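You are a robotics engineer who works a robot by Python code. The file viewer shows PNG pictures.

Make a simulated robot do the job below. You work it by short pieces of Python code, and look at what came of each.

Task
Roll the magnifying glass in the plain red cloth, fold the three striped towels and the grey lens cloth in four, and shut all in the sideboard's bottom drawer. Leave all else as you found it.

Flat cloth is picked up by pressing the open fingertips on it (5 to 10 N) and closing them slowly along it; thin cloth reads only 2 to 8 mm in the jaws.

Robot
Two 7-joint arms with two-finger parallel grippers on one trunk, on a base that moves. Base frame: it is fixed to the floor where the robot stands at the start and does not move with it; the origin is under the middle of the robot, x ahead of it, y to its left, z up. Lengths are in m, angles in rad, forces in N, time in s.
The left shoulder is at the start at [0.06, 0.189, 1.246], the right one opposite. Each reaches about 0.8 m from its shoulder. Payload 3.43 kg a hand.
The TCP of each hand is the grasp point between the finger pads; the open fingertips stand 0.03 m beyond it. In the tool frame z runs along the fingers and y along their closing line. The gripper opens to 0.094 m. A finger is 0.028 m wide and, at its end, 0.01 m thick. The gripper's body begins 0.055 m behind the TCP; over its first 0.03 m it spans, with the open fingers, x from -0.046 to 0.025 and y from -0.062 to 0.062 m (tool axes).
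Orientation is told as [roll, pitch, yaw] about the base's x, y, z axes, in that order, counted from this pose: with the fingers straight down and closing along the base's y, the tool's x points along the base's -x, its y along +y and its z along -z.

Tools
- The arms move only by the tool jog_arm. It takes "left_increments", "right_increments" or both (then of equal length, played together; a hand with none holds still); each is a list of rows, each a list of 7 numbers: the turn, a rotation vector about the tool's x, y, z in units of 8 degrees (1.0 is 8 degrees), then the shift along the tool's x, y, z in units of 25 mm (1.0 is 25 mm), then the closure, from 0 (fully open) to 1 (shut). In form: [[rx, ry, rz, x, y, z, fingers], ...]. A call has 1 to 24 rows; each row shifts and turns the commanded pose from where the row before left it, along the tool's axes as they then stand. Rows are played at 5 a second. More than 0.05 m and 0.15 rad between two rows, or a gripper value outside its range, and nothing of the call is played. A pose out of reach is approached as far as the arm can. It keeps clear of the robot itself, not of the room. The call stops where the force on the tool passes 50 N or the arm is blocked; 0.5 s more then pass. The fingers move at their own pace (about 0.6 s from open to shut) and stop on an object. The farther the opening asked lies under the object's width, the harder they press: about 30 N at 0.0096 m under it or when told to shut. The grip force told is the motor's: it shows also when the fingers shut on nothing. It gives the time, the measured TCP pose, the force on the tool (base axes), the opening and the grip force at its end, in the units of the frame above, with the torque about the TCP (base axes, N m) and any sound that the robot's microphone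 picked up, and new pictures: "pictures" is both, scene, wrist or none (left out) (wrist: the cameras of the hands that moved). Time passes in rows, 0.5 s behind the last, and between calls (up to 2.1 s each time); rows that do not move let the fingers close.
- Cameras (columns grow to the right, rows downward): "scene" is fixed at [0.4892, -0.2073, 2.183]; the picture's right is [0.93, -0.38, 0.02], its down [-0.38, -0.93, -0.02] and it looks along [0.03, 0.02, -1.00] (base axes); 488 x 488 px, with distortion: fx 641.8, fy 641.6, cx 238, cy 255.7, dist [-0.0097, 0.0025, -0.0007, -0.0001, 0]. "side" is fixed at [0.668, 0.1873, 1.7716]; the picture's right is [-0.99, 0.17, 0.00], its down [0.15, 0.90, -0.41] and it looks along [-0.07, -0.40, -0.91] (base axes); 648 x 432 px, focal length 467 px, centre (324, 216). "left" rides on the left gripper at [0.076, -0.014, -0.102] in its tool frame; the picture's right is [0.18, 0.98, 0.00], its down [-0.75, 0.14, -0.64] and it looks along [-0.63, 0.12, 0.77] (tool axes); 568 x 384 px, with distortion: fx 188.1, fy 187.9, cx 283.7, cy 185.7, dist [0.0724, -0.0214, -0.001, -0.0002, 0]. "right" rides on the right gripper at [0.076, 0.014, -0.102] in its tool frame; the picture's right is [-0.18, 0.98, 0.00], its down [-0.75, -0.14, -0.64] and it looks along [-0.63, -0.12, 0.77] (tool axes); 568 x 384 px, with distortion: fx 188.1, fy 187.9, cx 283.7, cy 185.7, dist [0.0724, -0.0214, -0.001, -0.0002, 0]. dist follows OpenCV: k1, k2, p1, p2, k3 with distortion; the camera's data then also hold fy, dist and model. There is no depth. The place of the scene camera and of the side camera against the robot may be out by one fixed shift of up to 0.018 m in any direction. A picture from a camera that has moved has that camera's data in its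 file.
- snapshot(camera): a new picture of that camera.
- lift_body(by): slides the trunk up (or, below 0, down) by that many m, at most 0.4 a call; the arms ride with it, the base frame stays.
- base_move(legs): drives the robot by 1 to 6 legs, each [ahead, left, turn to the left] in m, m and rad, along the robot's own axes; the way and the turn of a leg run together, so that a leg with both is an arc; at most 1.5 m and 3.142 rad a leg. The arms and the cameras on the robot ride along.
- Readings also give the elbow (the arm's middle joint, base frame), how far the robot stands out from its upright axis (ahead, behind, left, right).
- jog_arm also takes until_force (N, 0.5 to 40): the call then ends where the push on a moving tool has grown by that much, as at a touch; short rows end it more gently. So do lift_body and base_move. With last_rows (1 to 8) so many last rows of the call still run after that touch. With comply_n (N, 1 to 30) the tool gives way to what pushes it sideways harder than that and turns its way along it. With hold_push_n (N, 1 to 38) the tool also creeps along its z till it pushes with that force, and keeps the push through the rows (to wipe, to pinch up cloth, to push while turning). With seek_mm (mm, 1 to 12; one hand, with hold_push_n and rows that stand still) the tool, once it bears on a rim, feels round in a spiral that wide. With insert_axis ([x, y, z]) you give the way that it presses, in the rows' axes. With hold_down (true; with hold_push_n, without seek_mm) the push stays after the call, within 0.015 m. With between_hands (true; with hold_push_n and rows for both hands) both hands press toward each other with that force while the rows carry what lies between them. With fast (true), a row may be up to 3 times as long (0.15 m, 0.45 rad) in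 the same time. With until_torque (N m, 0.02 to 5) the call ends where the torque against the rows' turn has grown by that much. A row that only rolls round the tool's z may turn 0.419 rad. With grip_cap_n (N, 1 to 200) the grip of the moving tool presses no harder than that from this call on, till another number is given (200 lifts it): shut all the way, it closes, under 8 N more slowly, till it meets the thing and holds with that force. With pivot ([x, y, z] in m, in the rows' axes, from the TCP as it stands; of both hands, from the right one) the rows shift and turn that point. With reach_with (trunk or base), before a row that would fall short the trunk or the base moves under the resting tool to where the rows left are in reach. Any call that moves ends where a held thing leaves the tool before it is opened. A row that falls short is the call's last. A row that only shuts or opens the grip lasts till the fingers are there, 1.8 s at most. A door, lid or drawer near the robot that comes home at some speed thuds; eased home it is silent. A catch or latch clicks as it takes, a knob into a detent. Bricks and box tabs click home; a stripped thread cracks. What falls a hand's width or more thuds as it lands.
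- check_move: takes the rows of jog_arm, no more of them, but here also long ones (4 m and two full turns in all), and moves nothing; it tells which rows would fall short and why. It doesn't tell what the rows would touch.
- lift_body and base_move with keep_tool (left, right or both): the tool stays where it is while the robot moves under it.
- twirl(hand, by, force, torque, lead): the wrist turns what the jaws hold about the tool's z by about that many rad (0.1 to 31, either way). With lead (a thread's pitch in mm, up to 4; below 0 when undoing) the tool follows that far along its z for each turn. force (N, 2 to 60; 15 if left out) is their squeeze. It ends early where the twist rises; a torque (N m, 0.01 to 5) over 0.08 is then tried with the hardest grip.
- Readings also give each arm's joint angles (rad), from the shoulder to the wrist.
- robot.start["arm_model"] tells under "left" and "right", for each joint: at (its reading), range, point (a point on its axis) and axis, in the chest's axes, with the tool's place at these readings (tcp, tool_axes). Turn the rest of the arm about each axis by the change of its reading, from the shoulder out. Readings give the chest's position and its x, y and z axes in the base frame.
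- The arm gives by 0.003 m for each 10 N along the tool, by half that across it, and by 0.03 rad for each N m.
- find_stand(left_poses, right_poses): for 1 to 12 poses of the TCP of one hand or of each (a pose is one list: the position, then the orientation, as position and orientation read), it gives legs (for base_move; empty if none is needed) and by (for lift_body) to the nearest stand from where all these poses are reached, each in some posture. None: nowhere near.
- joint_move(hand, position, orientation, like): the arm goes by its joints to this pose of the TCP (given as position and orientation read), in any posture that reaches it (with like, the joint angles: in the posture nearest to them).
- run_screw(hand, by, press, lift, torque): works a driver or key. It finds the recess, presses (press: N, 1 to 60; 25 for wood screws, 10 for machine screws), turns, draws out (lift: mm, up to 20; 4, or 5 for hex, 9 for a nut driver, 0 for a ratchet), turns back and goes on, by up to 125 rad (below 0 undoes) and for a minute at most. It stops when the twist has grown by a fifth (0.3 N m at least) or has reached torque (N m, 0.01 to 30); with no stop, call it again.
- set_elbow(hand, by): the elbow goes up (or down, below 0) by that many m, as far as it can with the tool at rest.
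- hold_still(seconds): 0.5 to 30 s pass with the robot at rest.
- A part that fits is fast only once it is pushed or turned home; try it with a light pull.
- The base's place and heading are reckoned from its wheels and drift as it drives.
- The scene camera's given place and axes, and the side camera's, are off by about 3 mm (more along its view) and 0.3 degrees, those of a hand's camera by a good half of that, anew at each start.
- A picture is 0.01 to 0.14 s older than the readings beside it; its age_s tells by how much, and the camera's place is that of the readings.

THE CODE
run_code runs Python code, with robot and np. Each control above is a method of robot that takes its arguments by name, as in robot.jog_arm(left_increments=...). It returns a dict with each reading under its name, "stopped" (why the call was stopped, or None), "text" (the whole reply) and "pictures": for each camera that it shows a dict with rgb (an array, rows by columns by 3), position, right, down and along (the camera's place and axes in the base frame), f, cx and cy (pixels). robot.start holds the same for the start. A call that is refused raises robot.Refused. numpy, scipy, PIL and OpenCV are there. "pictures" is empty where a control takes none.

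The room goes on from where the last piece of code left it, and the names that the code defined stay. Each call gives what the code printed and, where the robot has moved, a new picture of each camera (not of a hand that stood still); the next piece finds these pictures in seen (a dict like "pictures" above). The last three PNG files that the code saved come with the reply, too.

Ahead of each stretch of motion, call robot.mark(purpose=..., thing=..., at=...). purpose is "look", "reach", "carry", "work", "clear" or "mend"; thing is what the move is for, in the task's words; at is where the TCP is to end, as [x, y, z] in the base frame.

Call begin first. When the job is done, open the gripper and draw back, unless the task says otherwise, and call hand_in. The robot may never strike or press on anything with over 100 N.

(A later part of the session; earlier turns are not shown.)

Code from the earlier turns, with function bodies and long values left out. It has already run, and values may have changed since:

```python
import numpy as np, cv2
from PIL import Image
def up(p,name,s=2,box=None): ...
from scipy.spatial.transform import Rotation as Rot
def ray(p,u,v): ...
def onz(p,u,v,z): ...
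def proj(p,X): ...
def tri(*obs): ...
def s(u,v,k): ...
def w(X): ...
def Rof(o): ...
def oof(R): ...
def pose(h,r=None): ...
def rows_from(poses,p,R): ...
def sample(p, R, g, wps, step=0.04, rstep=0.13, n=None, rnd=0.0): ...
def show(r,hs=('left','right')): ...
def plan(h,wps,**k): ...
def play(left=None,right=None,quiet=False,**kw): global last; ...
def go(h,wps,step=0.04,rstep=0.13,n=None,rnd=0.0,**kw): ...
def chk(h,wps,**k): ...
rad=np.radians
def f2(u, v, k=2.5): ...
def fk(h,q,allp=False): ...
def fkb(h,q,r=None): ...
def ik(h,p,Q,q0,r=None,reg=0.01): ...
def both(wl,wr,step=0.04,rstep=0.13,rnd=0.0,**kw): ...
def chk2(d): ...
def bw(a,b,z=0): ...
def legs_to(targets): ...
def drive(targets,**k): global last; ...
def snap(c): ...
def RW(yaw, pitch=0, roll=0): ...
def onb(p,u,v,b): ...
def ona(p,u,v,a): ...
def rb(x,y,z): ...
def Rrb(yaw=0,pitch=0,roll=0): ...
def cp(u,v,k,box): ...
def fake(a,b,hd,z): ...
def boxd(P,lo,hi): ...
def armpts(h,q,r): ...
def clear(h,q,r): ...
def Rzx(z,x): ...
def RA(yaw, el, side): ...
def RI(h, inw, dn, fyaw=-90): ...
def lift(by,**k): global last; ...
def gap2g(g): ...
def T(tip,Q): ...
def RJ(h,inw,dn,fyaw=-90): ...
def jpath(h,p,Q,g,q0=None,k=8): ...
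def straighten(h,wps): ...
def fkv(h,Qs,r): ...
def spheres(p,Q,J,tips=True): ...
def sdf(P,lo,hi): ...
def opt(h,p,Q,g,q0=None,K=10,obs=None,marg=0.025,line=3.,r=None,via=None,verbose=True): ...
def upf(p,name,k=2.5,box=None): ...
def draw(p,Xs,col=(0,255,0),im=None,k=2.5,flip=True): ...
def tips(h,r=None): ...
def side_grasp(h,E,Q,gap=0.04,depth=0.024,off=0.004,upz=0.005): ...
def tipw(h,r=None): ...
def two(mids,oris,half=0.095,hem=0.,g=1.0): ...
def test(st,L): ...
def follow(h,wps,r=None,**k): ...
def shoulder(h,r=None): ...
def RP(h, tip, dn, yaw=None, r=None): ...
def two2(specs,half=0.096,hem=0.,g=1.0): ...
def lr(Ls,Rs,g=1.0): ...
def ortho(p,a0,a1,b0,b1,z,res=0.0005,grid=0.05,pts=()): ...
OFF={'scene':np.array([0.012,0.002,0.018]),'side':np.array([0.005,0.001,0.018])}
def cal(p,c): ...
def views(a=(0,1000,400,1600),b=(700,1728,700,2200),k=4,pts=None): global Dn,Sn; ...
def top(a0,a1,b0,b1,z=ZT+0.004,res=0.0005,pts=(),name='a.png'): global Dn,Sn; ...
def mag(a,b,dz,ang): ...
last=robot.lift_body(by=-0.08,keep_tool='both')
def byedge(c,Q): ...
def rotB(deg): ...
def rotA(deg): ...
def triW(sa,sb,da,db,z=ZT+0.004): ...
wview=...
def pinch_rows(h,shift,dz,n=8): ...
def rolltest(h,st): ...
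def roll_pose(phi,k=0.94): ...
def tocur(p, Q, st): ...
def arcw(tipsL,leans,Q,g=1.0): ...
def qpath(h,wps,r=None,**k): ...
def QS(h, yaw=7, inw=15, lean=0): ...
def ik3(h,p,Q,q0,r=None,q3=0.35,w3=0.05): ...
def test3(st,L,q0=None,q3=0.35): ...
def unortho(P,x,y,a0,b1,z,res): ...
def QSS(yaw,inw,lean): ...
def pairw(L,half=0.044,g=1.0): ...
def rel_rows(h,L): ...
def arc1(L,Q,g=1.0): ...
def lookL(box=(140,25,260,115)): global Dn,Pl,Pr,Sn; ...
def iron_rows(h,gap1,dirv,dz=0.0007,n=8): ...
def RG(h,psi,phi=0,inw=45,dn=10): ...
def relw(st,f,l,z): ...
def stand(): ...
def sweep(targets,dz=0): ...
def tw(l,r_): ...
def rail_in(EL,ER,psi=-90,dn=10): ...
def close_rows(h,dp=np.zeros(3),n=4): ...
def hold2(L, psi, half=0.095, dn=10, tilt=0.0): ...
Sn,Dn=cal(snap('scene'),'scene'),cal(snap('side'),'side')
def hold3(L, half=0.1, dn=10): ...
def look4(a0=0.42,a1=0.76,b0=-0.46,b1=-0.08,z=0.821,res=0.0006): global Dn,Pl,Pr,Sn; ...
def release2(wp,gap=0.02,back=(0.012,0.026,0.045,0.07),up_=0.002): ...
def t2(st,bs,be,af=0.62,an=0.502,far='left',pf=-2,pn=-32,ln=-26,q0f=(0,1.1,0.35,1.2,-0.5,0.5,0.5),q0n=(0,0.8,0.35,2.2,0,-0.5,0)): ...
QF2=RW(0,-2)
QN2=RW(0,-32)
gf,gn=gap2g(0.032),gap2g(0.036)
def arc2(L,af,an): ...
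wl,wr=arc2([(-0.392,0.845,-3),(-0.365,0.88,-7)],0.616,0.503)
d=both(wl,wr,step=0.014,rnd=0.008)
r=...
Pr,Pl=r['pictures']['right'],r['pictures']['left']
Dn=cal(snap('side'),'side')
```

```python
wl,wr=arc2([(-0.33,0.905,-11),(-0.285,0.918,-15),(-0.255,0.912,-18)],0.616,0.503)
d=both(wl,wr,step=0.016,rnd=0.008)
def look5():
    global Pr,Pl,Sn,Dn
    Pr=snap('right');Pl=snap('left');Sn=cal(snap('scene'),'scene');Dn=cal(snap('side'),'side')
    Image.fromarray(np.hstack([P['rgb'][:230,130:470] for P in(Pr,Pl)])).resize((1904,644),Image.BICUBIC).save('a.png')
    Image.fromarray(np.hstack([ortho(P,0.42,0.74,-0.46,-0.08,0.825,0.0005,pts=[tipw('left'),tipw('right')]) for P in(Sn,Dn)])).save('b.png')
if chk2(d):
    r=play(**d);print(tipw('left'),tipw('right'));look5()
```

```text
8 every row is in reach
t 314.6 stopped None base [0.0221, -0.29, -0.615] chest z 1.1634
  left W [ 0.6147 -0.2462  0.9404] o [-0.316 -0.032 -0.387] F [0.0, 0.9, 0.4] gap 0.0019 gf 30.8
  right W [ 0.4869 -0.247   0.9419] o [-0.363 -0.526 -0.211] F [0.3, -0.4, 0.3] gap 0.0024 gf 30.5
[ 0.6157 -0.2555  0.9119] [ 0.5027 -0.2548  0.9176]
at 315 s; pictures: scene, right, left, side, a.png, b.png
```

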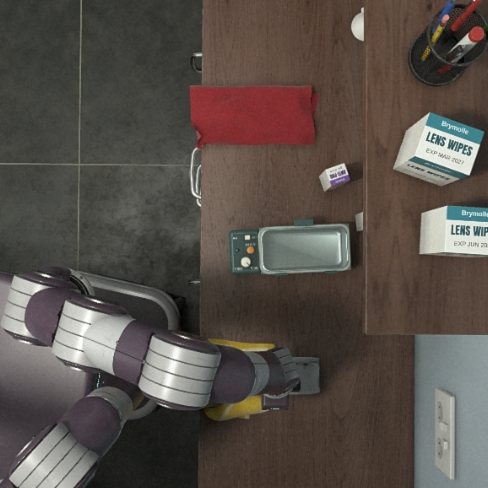

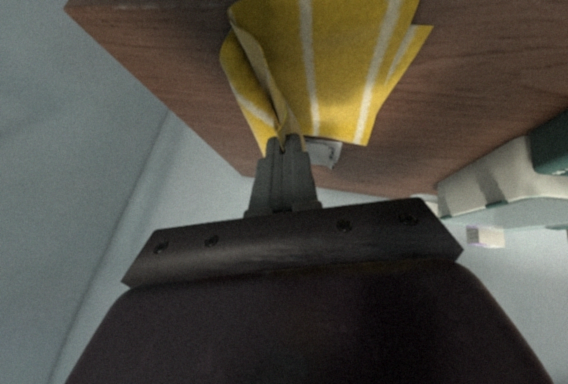

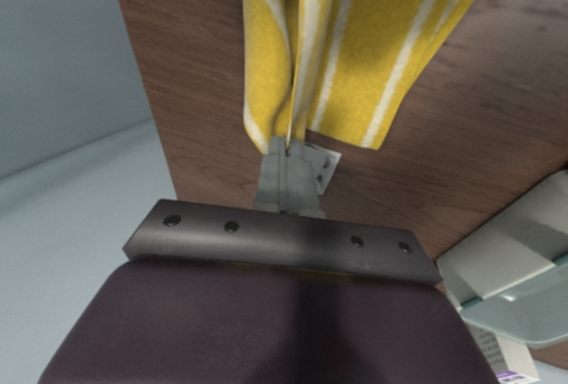

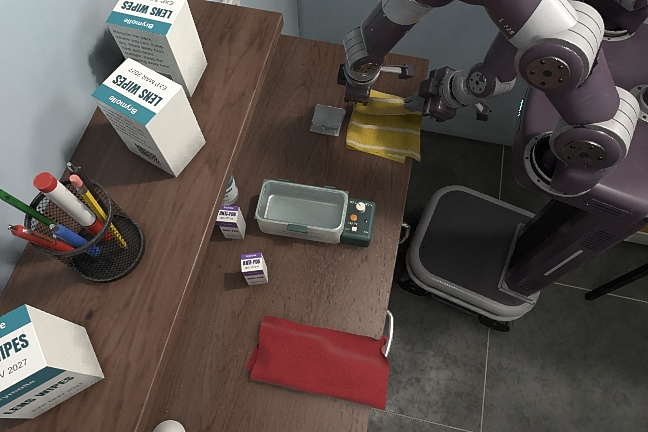

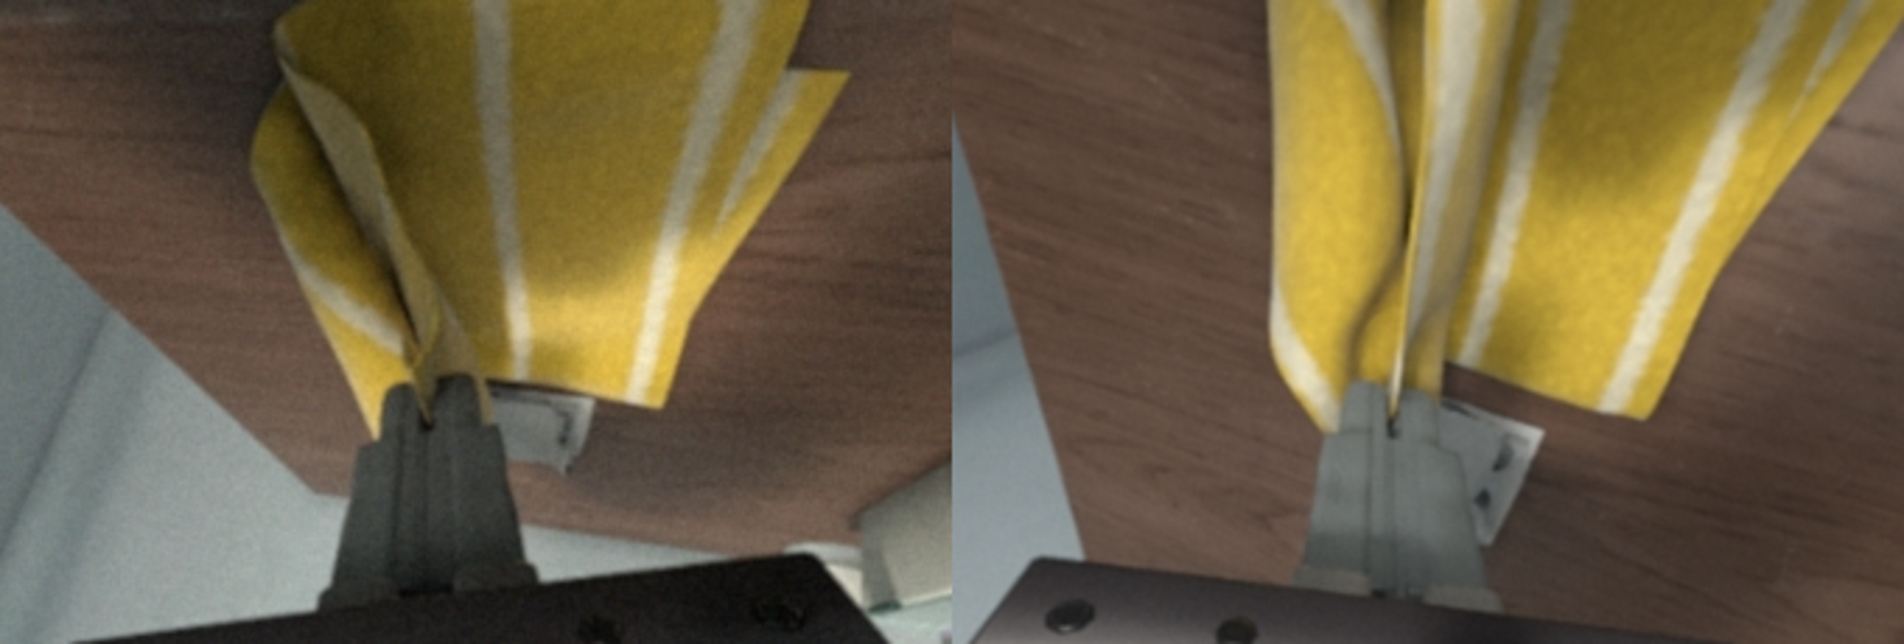

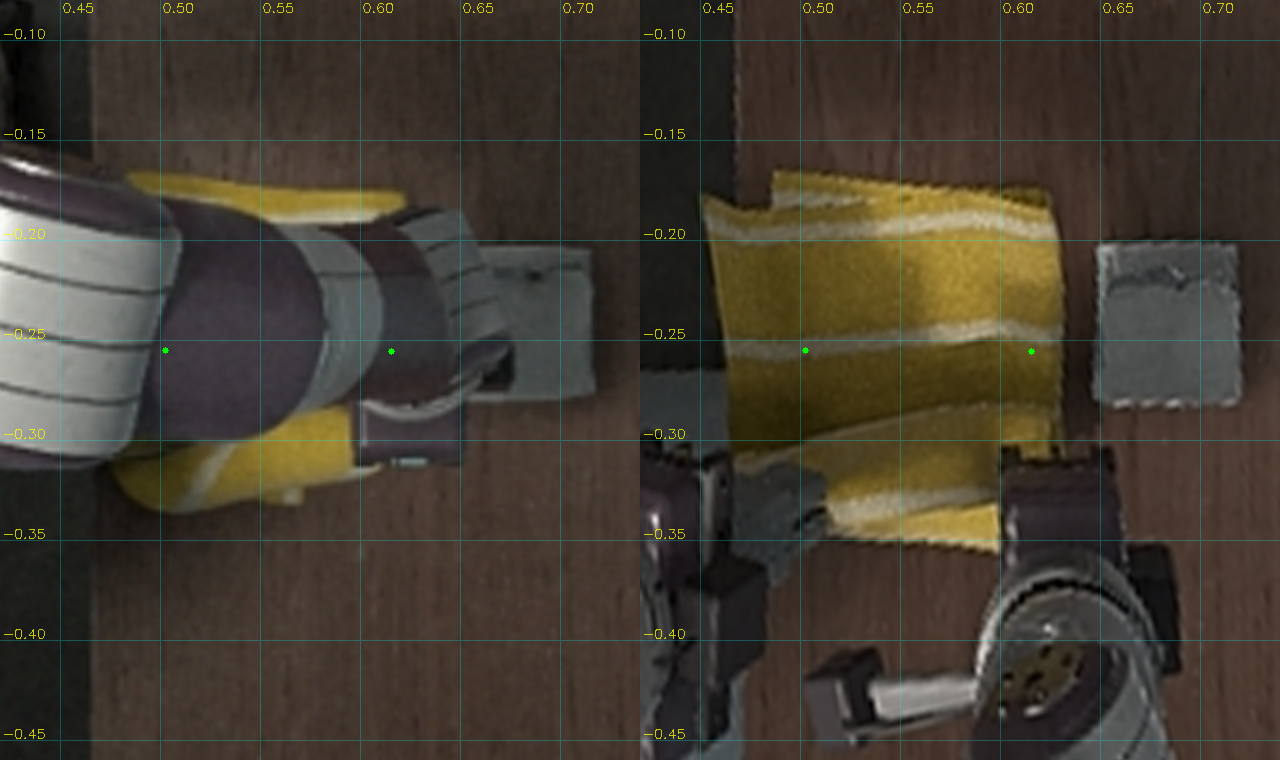

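```python
up(Sn,'a.png',s=12,box=(190,370,310,440));up(Pr,'b.png',s=7,box=(190,0,370,170));up(Pl,'c.png',s=7,box=(200,0,380,170))
```

```text
at 315 s; pictures: a.png, b.png, c.png
```

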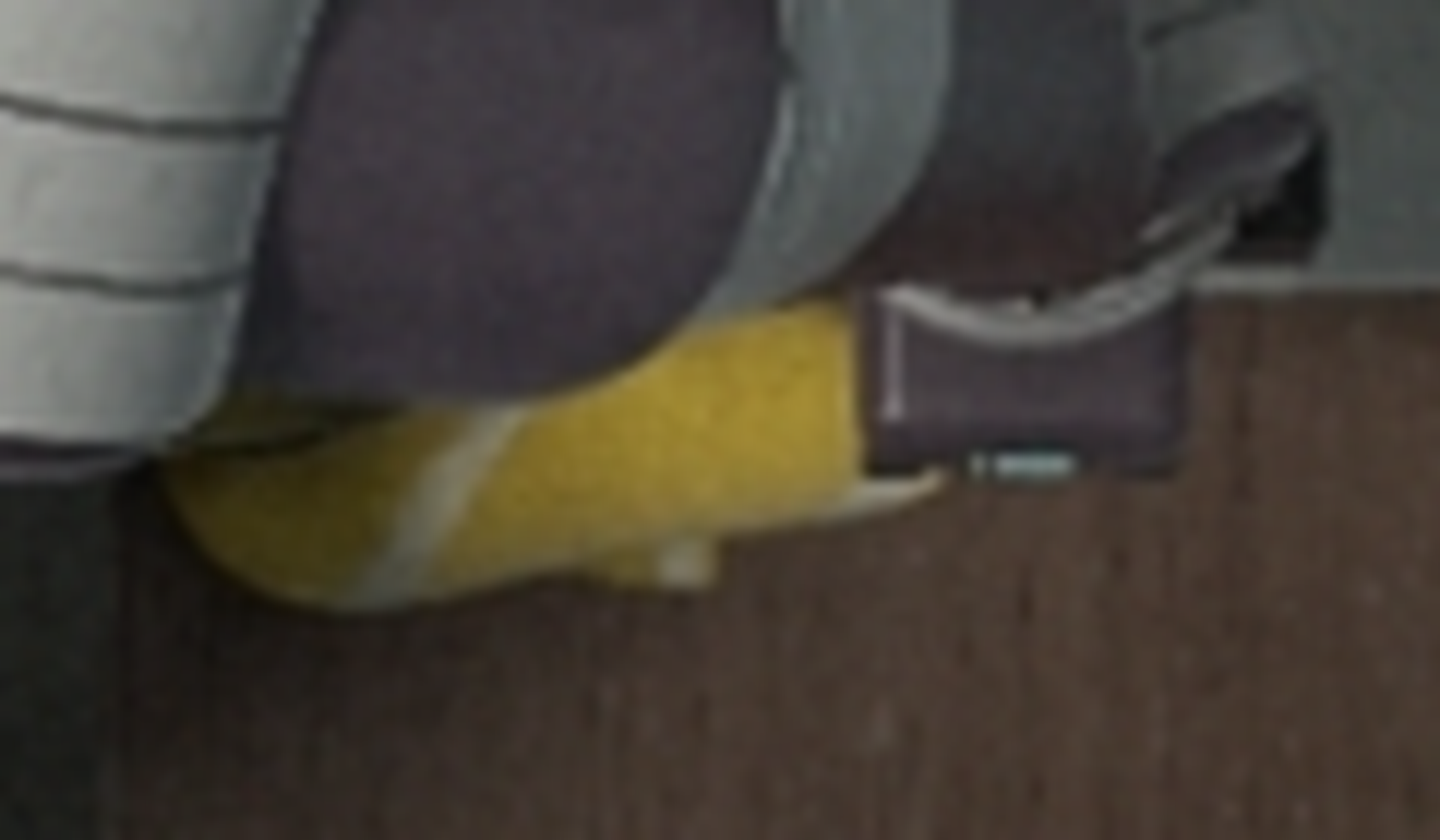

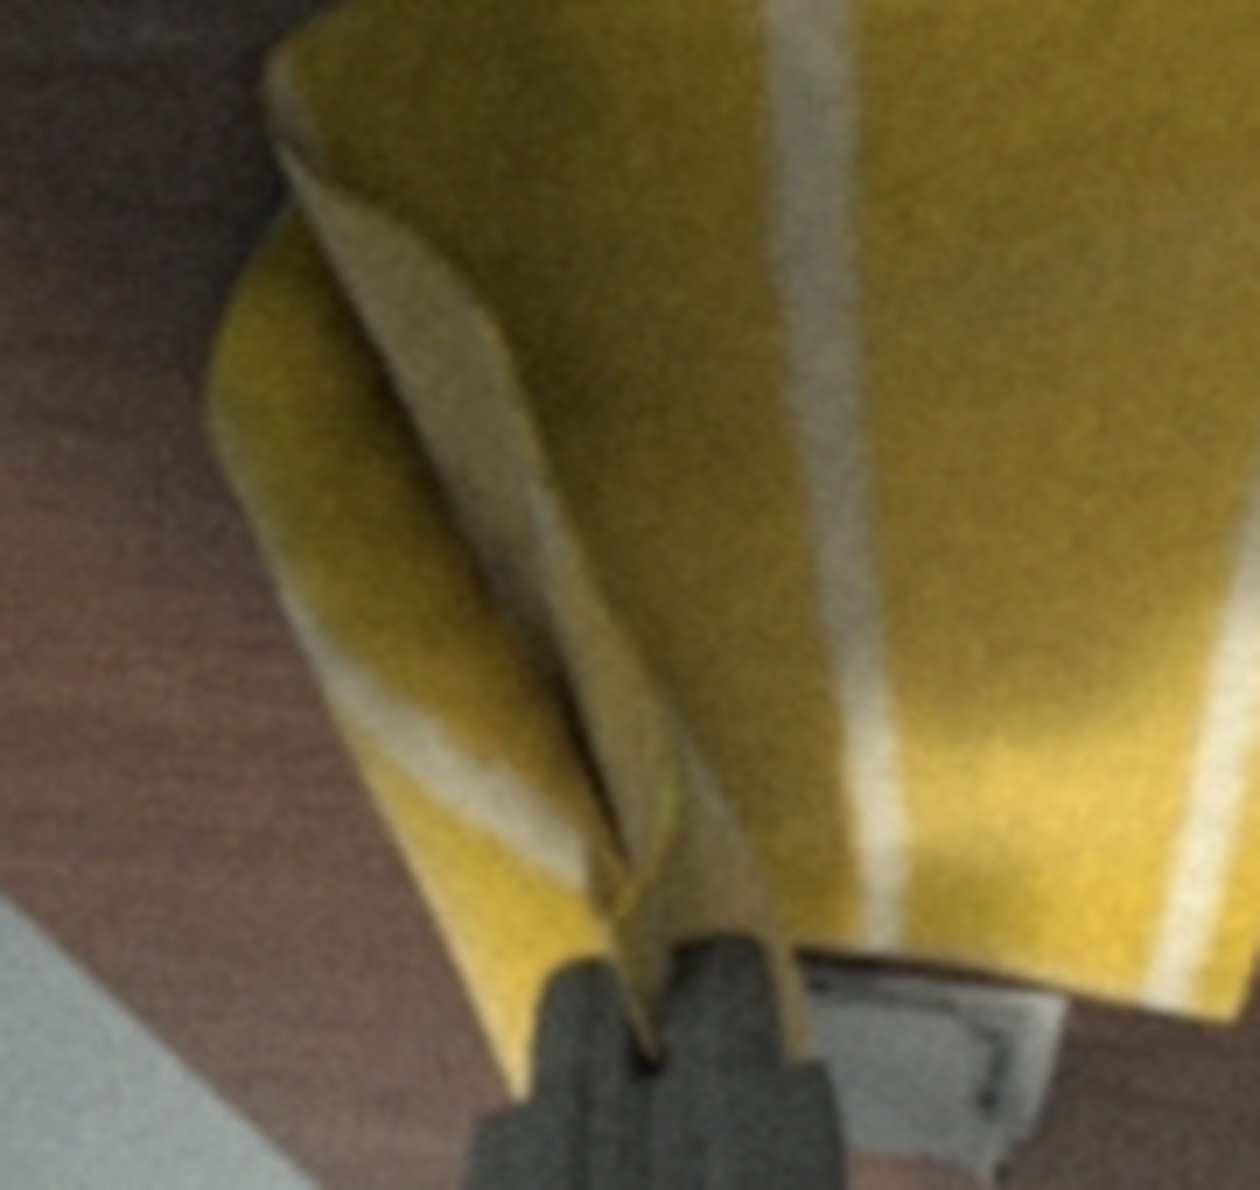

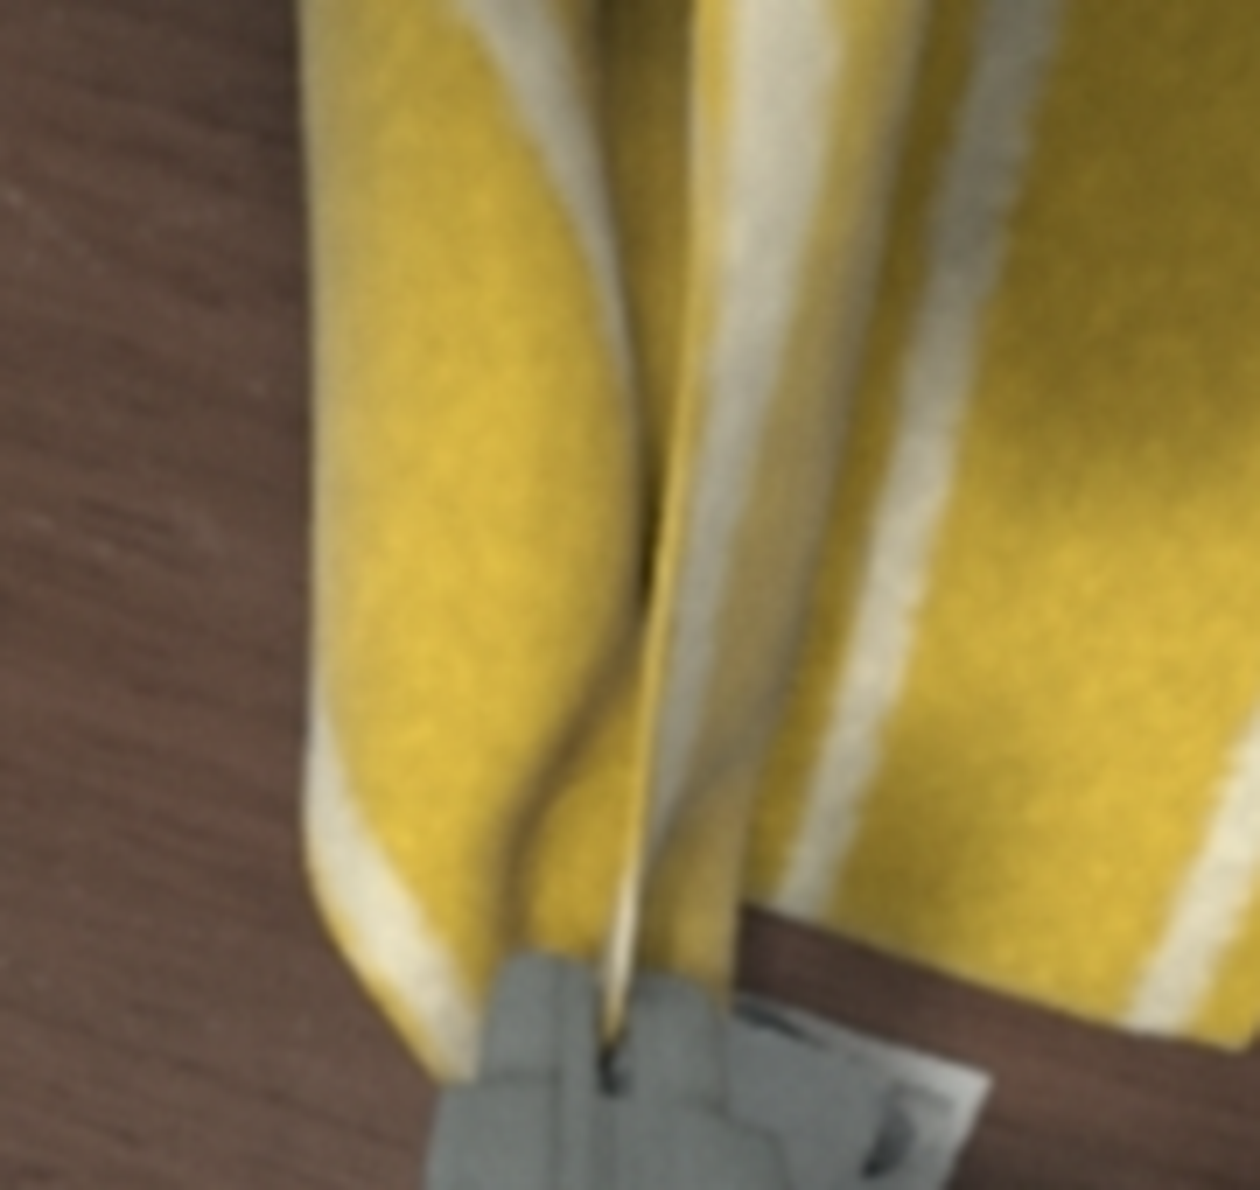

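```python
wl,wr=arc2([(-0.222,0.893,-23),(-0.2,0.866,-29),(-0.19,0.846,-33)],0.613,0.50)
d=both(wl,wr,step=0.014,rnd=0.008);follow('left',wl);follow('right',wr)
if chk2(d):
    r=play(**d);print(tipw('left'),tipw('right'),r['left_joint angles'],r['right_joint angles']);look5()
```

```text
left end [ 0.26  0.89  0.24  1.79  1.26  0.61 -1.23] max step 0.32 {'cleaner': 0.047}
right end [-1.23  1.06  0.2   1.51  2.06 -0.9  -1.37] max step 0.17 {}
8 every row is in reach
t 316.8 stopped stopped in row 6 (right hand): the arm was blocked (forearm on the other arm); the commanded pose is now the measured one base [0.0221, -0.29, -0.615] chest z 1.1634
  left W [ 0.6126 -0.2051  0.9157] o [-0.423 -0.025 -0.382] F [0.2, 0.6, 0.4] gap 0.0019 gf 29.8
  right W [ 0.4846 -0.209   0.918 ] o [-0.485 -0.504 -0.149] F [0.3, -0.4, 0.7] gap 0.0024 gf 30.2
  ! stopped in row 6 (right hand): the arm was blocked (forearm on the other arm); the commanded pose is now the measured one
[ 0.6135 -0.2174  0.8884] [ 0.5005 -0.2194  0.8948] [0.108, 0.775, 0.126, 1.909, 1.056, 0.48, -0.867] [-1.159, 0.785, 0.272, 1.766, 1.894, -0.731, -1.187]
at 317 s; pictures: scene, right, left, side, a.png, b.png
```

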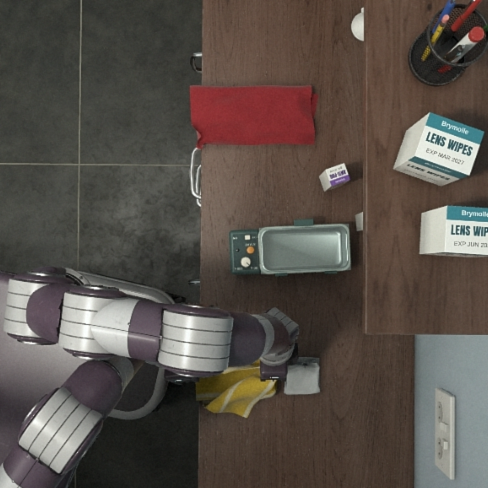

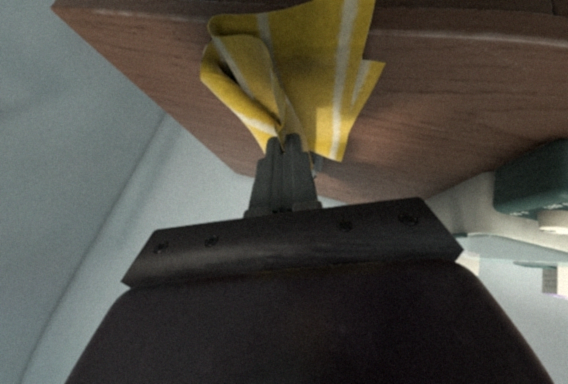

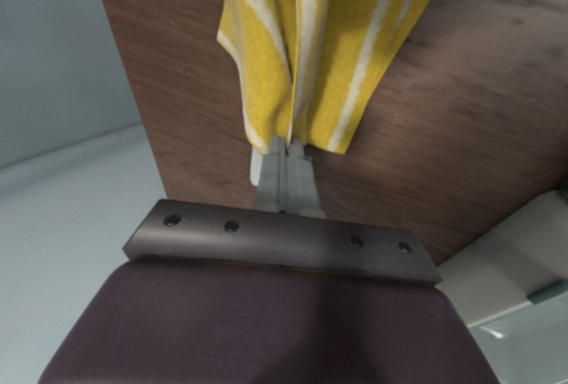

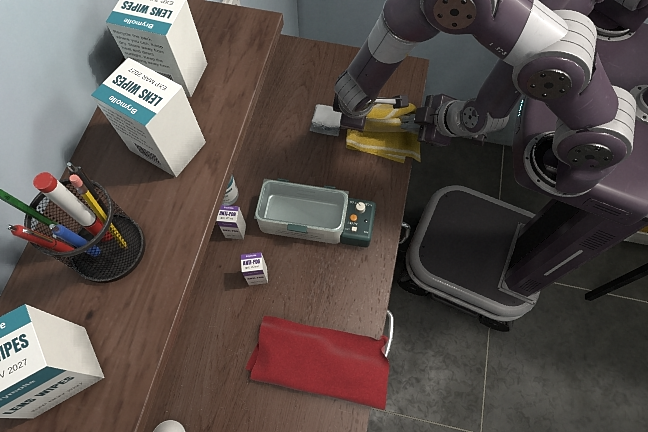

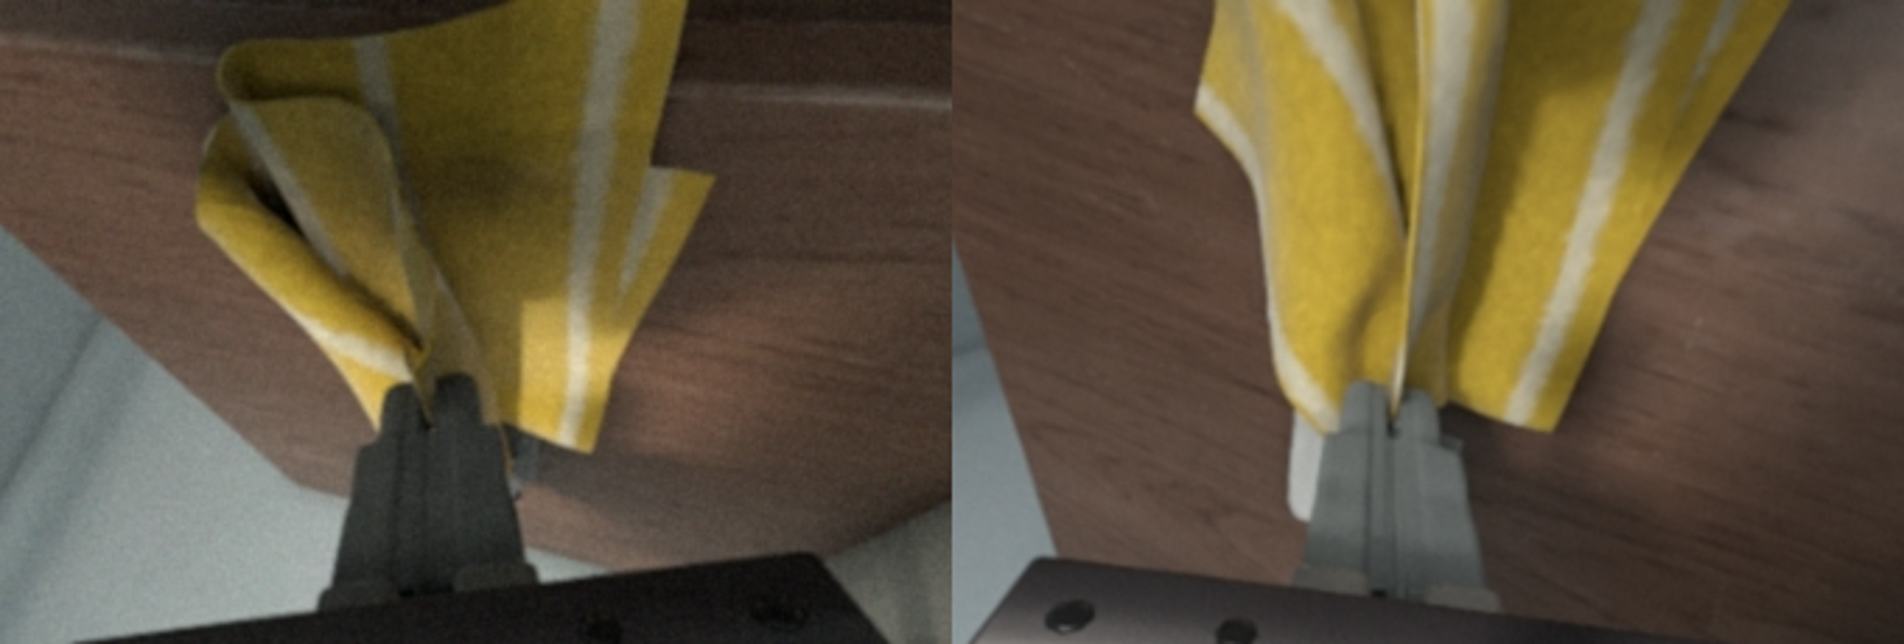

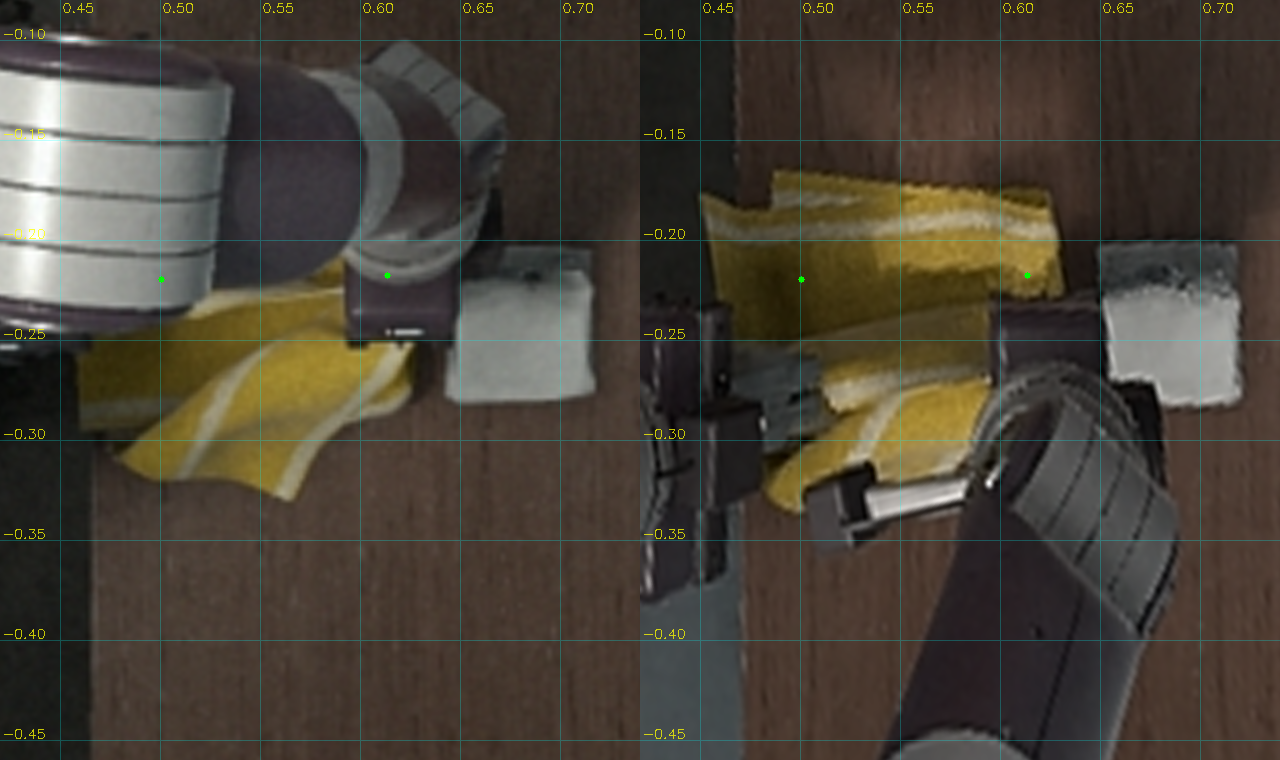

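```python
print(r['text'])
def a2a(ql,qr,r_=None,show_=False):
    r_=r_ or last;L_=armpts('left',ql,r_);R_=armpts('right',qr,r_)
    D=np.linalg.norm(L_[:,None,:3]-R_[None,:,:3],axis=2)-L_[:,None,3]-R_[None,:,3]
    i,j=np.unravel_index(D.argmin(),D.shape)
    if show_:
        print('min',D.min().round(3),i,j,L_[i].round(3),R_[j].round(3));print(D.min(0).round(3));print(D.min(1).round(3));print(L_.round(3));print(R_.round(3))
    return D
D=a2a(np.array(last['left_joint angles']),np.array(last['right_joint angles']),show_=True)
up(snap('side'),'a.png',s=4,box=(300,0,648,230))
```

```text
time: 316.8
left_position: [0.4853, -0.4264, 0.9157]
left_orientation: [-0.423, -0.025, -0.382]
left_force: [0.2, 0.6, 0.4]
left_wrist_torque: [-0.02, 0.04, 0.01]
left_finger_gap: 0.0019
left_gripper_force: 29.8
left_joint angles: [0.108, 0.775, 0.126, 1.909, 1.056, 0.48, -0.867]
left_elbow: [0.405, -0.2891, 1.349]
right_position: [0.3658, -0.3804, 0.918]
right_orientation: [-0.485, -0.504, -0.149]
right_force: [0.3, -0.4, 0.7]
right_wrist_torque: [0.12, 0.05, 0.01]
right_finger_gap: 0.0024
right_gripper_force: 30.2
right_joint angles: [-1.159, 0.785, 0.272, 1.766, 1.894, -0.731, -1.187]
right_elbow: [0.191, -0.3339, 1.3241]
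left joints allow a turn about the tool's z of: [2.269, -0.175]
right joints allow a turn about the tool's z of: [4.538, -0.349]
the left upper arm leant on something, up to 25 N
trunk travel left (down, up): [-0.736, 0.254]
robot x, y, heading: [0.0221, -0.29, -0.615]
stands out: [0.5, 0.25, 0.29, 0.28]
chest position: [0.0241, -0.2839, 1.1634]
chest axes: [[0.8177, -0.5756, -0.0014], [0.5756, 0.8177, -0.0012], [0.0019, 0.0002, 1.0]]
stops so far: 2, the hardest at 72 N
stopped in row 6 (right hand): the arm was blocked (forearm on the other arm); the commanded pose is now the measured one
min -0.02 5 19 [ 0.309 -0.088  1.244  0.075] [ 0.335 -0.191  1.218  0.055]
[ 0.228  0.213  0.2    0.187  0.174  0.161  0.149  0.136  0.141  0.122
  0.102  0.083  0.064  0.044  0.025  0.007  0.022 -0.    -0.015 -0.02
 -0.015 -0.002  0.018  0.043  0.053  0.063  0.072  0.068  0.061  0.054
  0.047  0.041  0.034  0.04   0.02   0.027  0.03   0.036  0.061  0.065
  0.051  0.056  0.058  0.062  0.125]
[ 0.022  0.009 -0.003 -0.011 -0.016 -0.02  -0.019 -0.014 -0.009 -0.004
  0.005  0.017  0.032  0.048  0.064  0.08   0.095  0.099  0.1    0.101
  0.104  0.108  0.113  0.111  0.121  0.116  0.111  0.106  0.101  0.096
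  0.092  0.088  0.13   0.131  0.13   0.13   0.129  0.13   0.099  0.1
  0.099  0.1    0.098  0.099  0.02 ]
[[ 0.23  -0.079  1.163  0.075]
 [ 0.245 -0.081  1.18   0.075]
 [ 0.261 -0.083  1.196  0.075]
 [ 0.277 -0.084  1.212  0.075]
 [ 0.293 -0.086  1.228  0.075]
 [ 0.309 -0.088  1.244  0.075]
 [ 0.324 -0.089  1.261  0.075]
 [ 0.34  -0.091  1.277  0.075]
 [ 0.34  -0.091  1.277  0.07 ]
 [ 0.361 -0.093  1.287  0.07 ]
 [ 0.382 -0.095  1.297  0.07 ]
 [ 0.402 -0.098  1.307  0.07 ]
 [ 0.423 -0.1    1.318  0.07 ]
 [ 0.444 -0.102  1.328  0.07 ]
 [ 0.465 -0.104  1.338  0.07 ]
 [ 0.485 -0.106  1.348  0.07 ]
 [ 0.485 -0.106  1.348  0.055]
 [ 0.503 -0.108  1.313  0.055]
 [ 0.52  -0.11   1.278  0.055]
 [ 0.537 -0.112  1.243  0.055]
 [ 0.554 -0.114  1.208  0.055]
 [ 0.571 -0.116  1.174  0.055]
 [ 0.588 -0.118  1.139  0.055]
 [ 0.605 -0.12   1.104  0.055]
 [ 0.605 -0.12   1.104  0.045]
 [ 0.606 -0.124  1.095  0.045]
 [ 0.606 -0.128  1.085  0.045]
 [ 0.606 -0.132  1.076  0.045]
 [ 0.607 -0.136  1.067  0.045]
 [ 0.607 -0.14   1.058  0.045]
 [ 0.607 -0.144  1.049  0.045]
 [ 0.608 -0.149  1.04   0.045]
 [ 0.636 -0.211  1.003  0.02 ]
 [ 0.635 -0.201  1.026  0.02 ]
 [ 0.635 -0.173  0.986  0.02 ]
 [ 0.635 -0.162  1.009  0.02 ]
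 [ 0.635 -0.134  0.969  0.02 ]
 [ 0.634 -0.124  0.991  0.02 ]
 [ 0.605 -0.211  1.002  0.02 ]
 [ 0.604 -0.201  1.025  0.02 ]
 [ 0.604 -0.173  0.985  0.02 ]
 [ 0.604 -0.163  1.008  0.02 ]
 [ 0.604 -0.135  0.968  0.02 ]
 [ 0.603 -0.125  0.991  0.02 ]
 [ 0.526 -0.159  1.017  0.028]]
[[ 0.149 -0.448  1.164  0.075]
 [ 0.158 -0.435  1.18   0.075]
 [ 0.168 -0.422  1.196  0.075]
 [ 0.177 -0.409  1.212  0.075]
 [ 0.186 -0.396  1.228  0.075]
 [ 0.196 -0.383  1.244  0.075]
 [ 0.205 -0.37   1.26   0.075]
 [ 0.215 -0.357  1.276  0.075]
 [ 0.215 -0.357  1.276  0.07 ]
 [ 0.228 -0.339  1.283  0.07 ]
 [ 0.241 -0.321  1.29   0.07 ]
 [ 0.254 -0.303  1.297  0.07 ]
 [ 0.267 -0.285  1.303  0.07 ]
 [ 0.28  -0.267  1.31   0.07 ]
 [ 0.293 -0.249  1.317  0.07 ]
 [ 0.306 -0.231  1.324  0.07 ]
 [ 0.306 -0.231  1.324  0.055]
 [ 0.316 -0.218  1.289  0.055]
 [ 0.326 -0.204  1.253  0.055]
 [ 0.335 -0.191  1.218  0.055]
 [ 0.345 -0.177  1.183  0.055]
 [ 0.355 -0.164  1.148  0.055]
 [ 0.365 -0.15   1.113  0.055]
 [ 0.375 -0.137  1.078  0.055]
 [ 0.375 -0.137  1.078  0.045]
 [ 0.38  -0.14   1.07   0.045]
 [ 0.385 -0.143  1.062  0.045]
 [ 0.391 -0.147  1.054  0.045]
 [ 0.396 -0.15   1.047  0.045]
 [ 0.401 -0.154  1.039  0.045]
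 [ 0.407 -0.157  1.031  0.045]
 [ 0.412 -0.161  1.023  0.045]
 [ 0.466 -0.214  1.007  0.02 ]
 [ 0.453 -0.206  1.026  0.02 ]
 [ 0.466 -0.176  0.99   0.02 ]
 [ 0.453 -0.167  1.009  0.02 ]
 [ 0.466 -0.138  0.972  0.02 ]
 [ 0.453 -0.129  0.992  0.02 ]
 [ 0.44  -0.221  0.992  0.02 ]
 [ 0.426 -0.212  1.011  0.02 ]
 [ 0.44  -0.183  0.975  0.02 ]
 [ 0.426 -0.174  0.994  0.02 ]
 [ 0.44  -0.144  0.957  0.02 ]
 [ 0.426 -0.136  0.977  0.02 ]
 [ 0.355 -0.187  0.966  0.028]]
at 317 s; pictures: a.png
```

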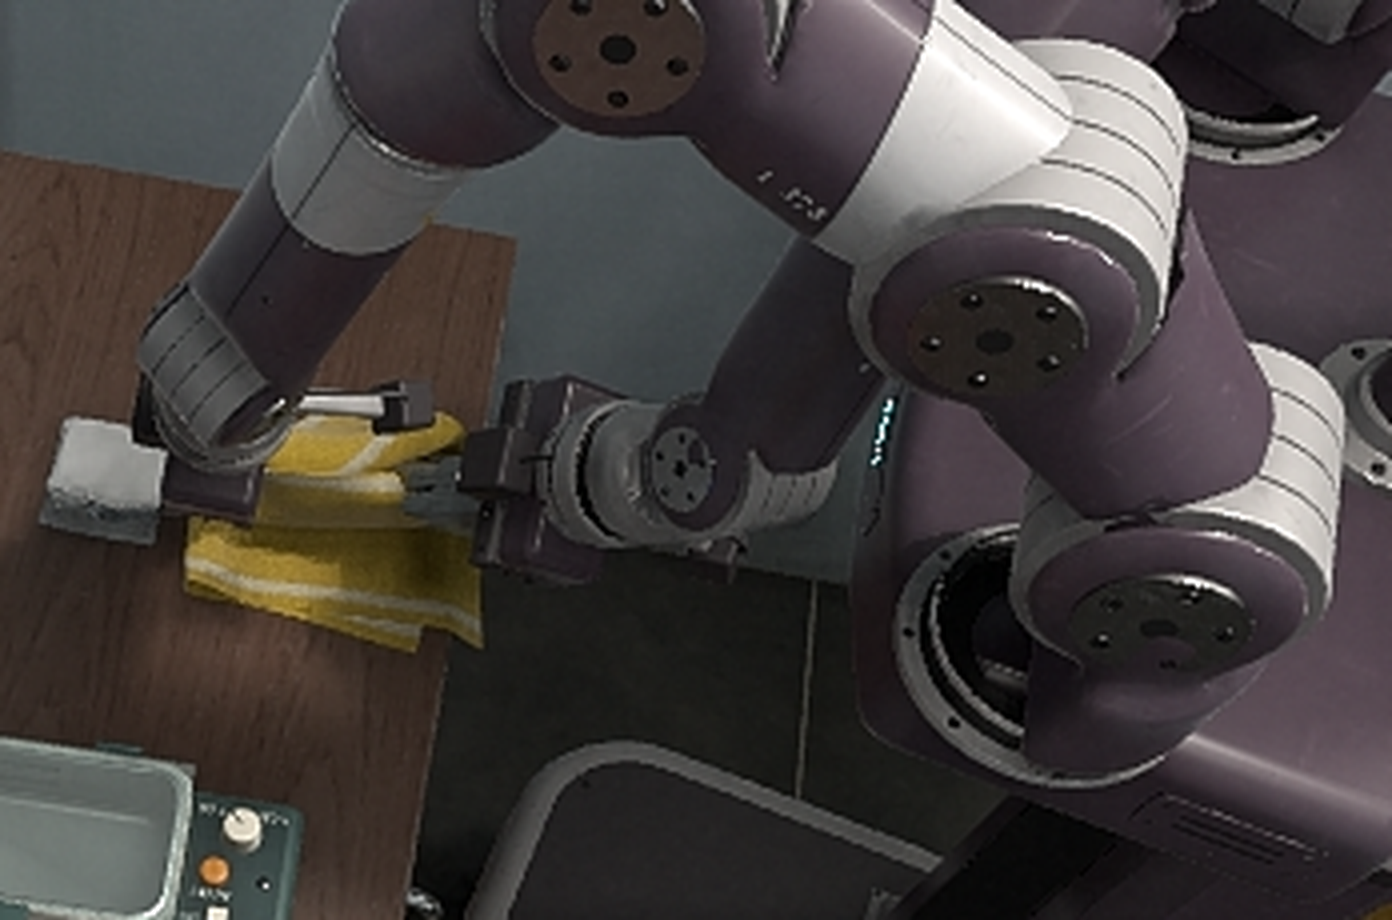

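```python
def simrows(d,r_=None):
    # joint paths of both arms for a dict of rows; prints least arm-to-arm gap (contact at about -0.02) and room clearances
    r_=r_ or last;q={h:np.array(r_[h+'_joint angles']) for h in('left','right')};P={h:pose(h,r_) for h in q};n=max(len(v) for v in d.values());gaps=[];cl={}
    for i in range(n):
        for h,rows in d.items():
            p,R_=P[h];x=np.array(rows[i]);p=p+R_@x[3:6]*0.025;R_=R_@Rot.from_rotvec(x[:3]*rad(8)).as_matrix();P[h]=(p,R_)
            q[h]=ik(h,p,R_,q[h],r_)[0]
            for k,v in clear(h,q[h],r_).items():cl[h[0]+k]=min(cl.get(h[0]+k,9),v)
        D=a2a(q['left'],q['right'],r_);gaps.append((D[:24,:24].min(),min(D[24:].min(),D[:,24:].min())))
    gaps=np.array(gaps);print('arm gaps',gaps[:,0].round(3),'\nhand gaps',gaps[:,1].round(3),'\n',{k:v for k,v in cl.items() if v<0.05},q['left'].round(2),q['right'].round(2));return gaps
wl=arc1([((0.613,-0.213,0.882),-27),((0.613,-0.2,0.864),-31),((0.613,-0.19,0.846),-33)],QF2)
wr=arc1([((0.50,-0.215,0.888),-12),((0.50,-0.202,0.868),-5),((0.50,-0.192,0.85),-3)],QN2)
d=dict(left=rel_rows('left',sample(*pose('left'),1.,wl,n=7)),right=rel_rows('right',sample(*pose('right'),1.,wr,n=7)))
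simrows(d);chk2(d)
```

```text
arm gaps [-0.012 -0.004  0.004  0.012  0.018  0.022  0.023] 
hand gaps [0.021 0.017 0.015 0.016 0.017 0.019 0.02 ] 
 {'lcleaner': 0.047} [ 0.26  0.9   0.23  1.79  1.26  0.61 -1.23] [-1.08  0.65  0.6   1.67  1.3  -0.47 -0.49]
7 every row is in reach
at 317 s; pictures: scene, side
```

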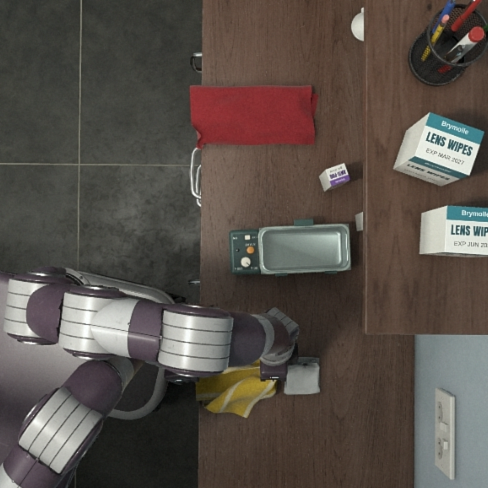

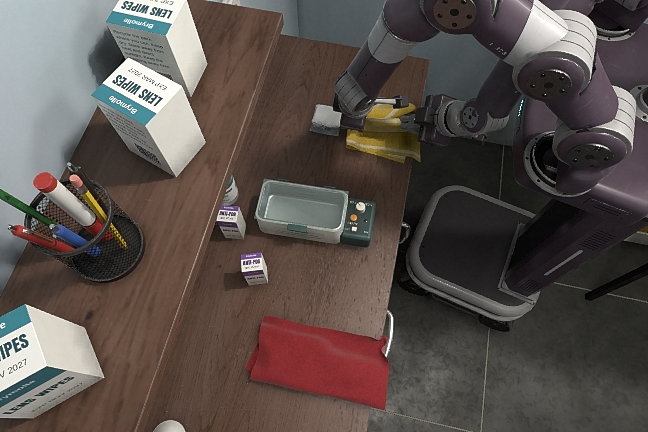

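```python
r=play(**d);print(tipw('left'),tipw('right'),r['left_joint angles'],r['right_joint angles']);print([l for l in r['text'].split('\n') if 'leant' in l]);look5()
```

```text
t 319.0 stopped None base [0.0221, -0.29, -0.615] chest z 1.1633
  left W [ 0.6126 -0.1738  0.8715] o [-0.573 -0.03  -0.38 ] F [0.4, 0.9, 0.7] gap 0.0019 gf 30.0
  right W [ 0.4847 -0.1911  0.8764] o [-0.065 -0.562 -0.365] F [-0.3, -0.5, 0.5] gap 0.0024 gf 29.6
[ 0.6137 -0.19    0.8463] [ 0.5007 -0.1925  0.8511] [0.262, 0.887, 0.237, 1.794, 1.258, 0.606, -1.23] [-1.087, 0.667, 0.571, 1.695, 1.292, -0.475, -0.482]
['the left upper arm leant on something, up to 9 N']
at 319 s; pictures: scene, right, left, side, a.png, b.png
```

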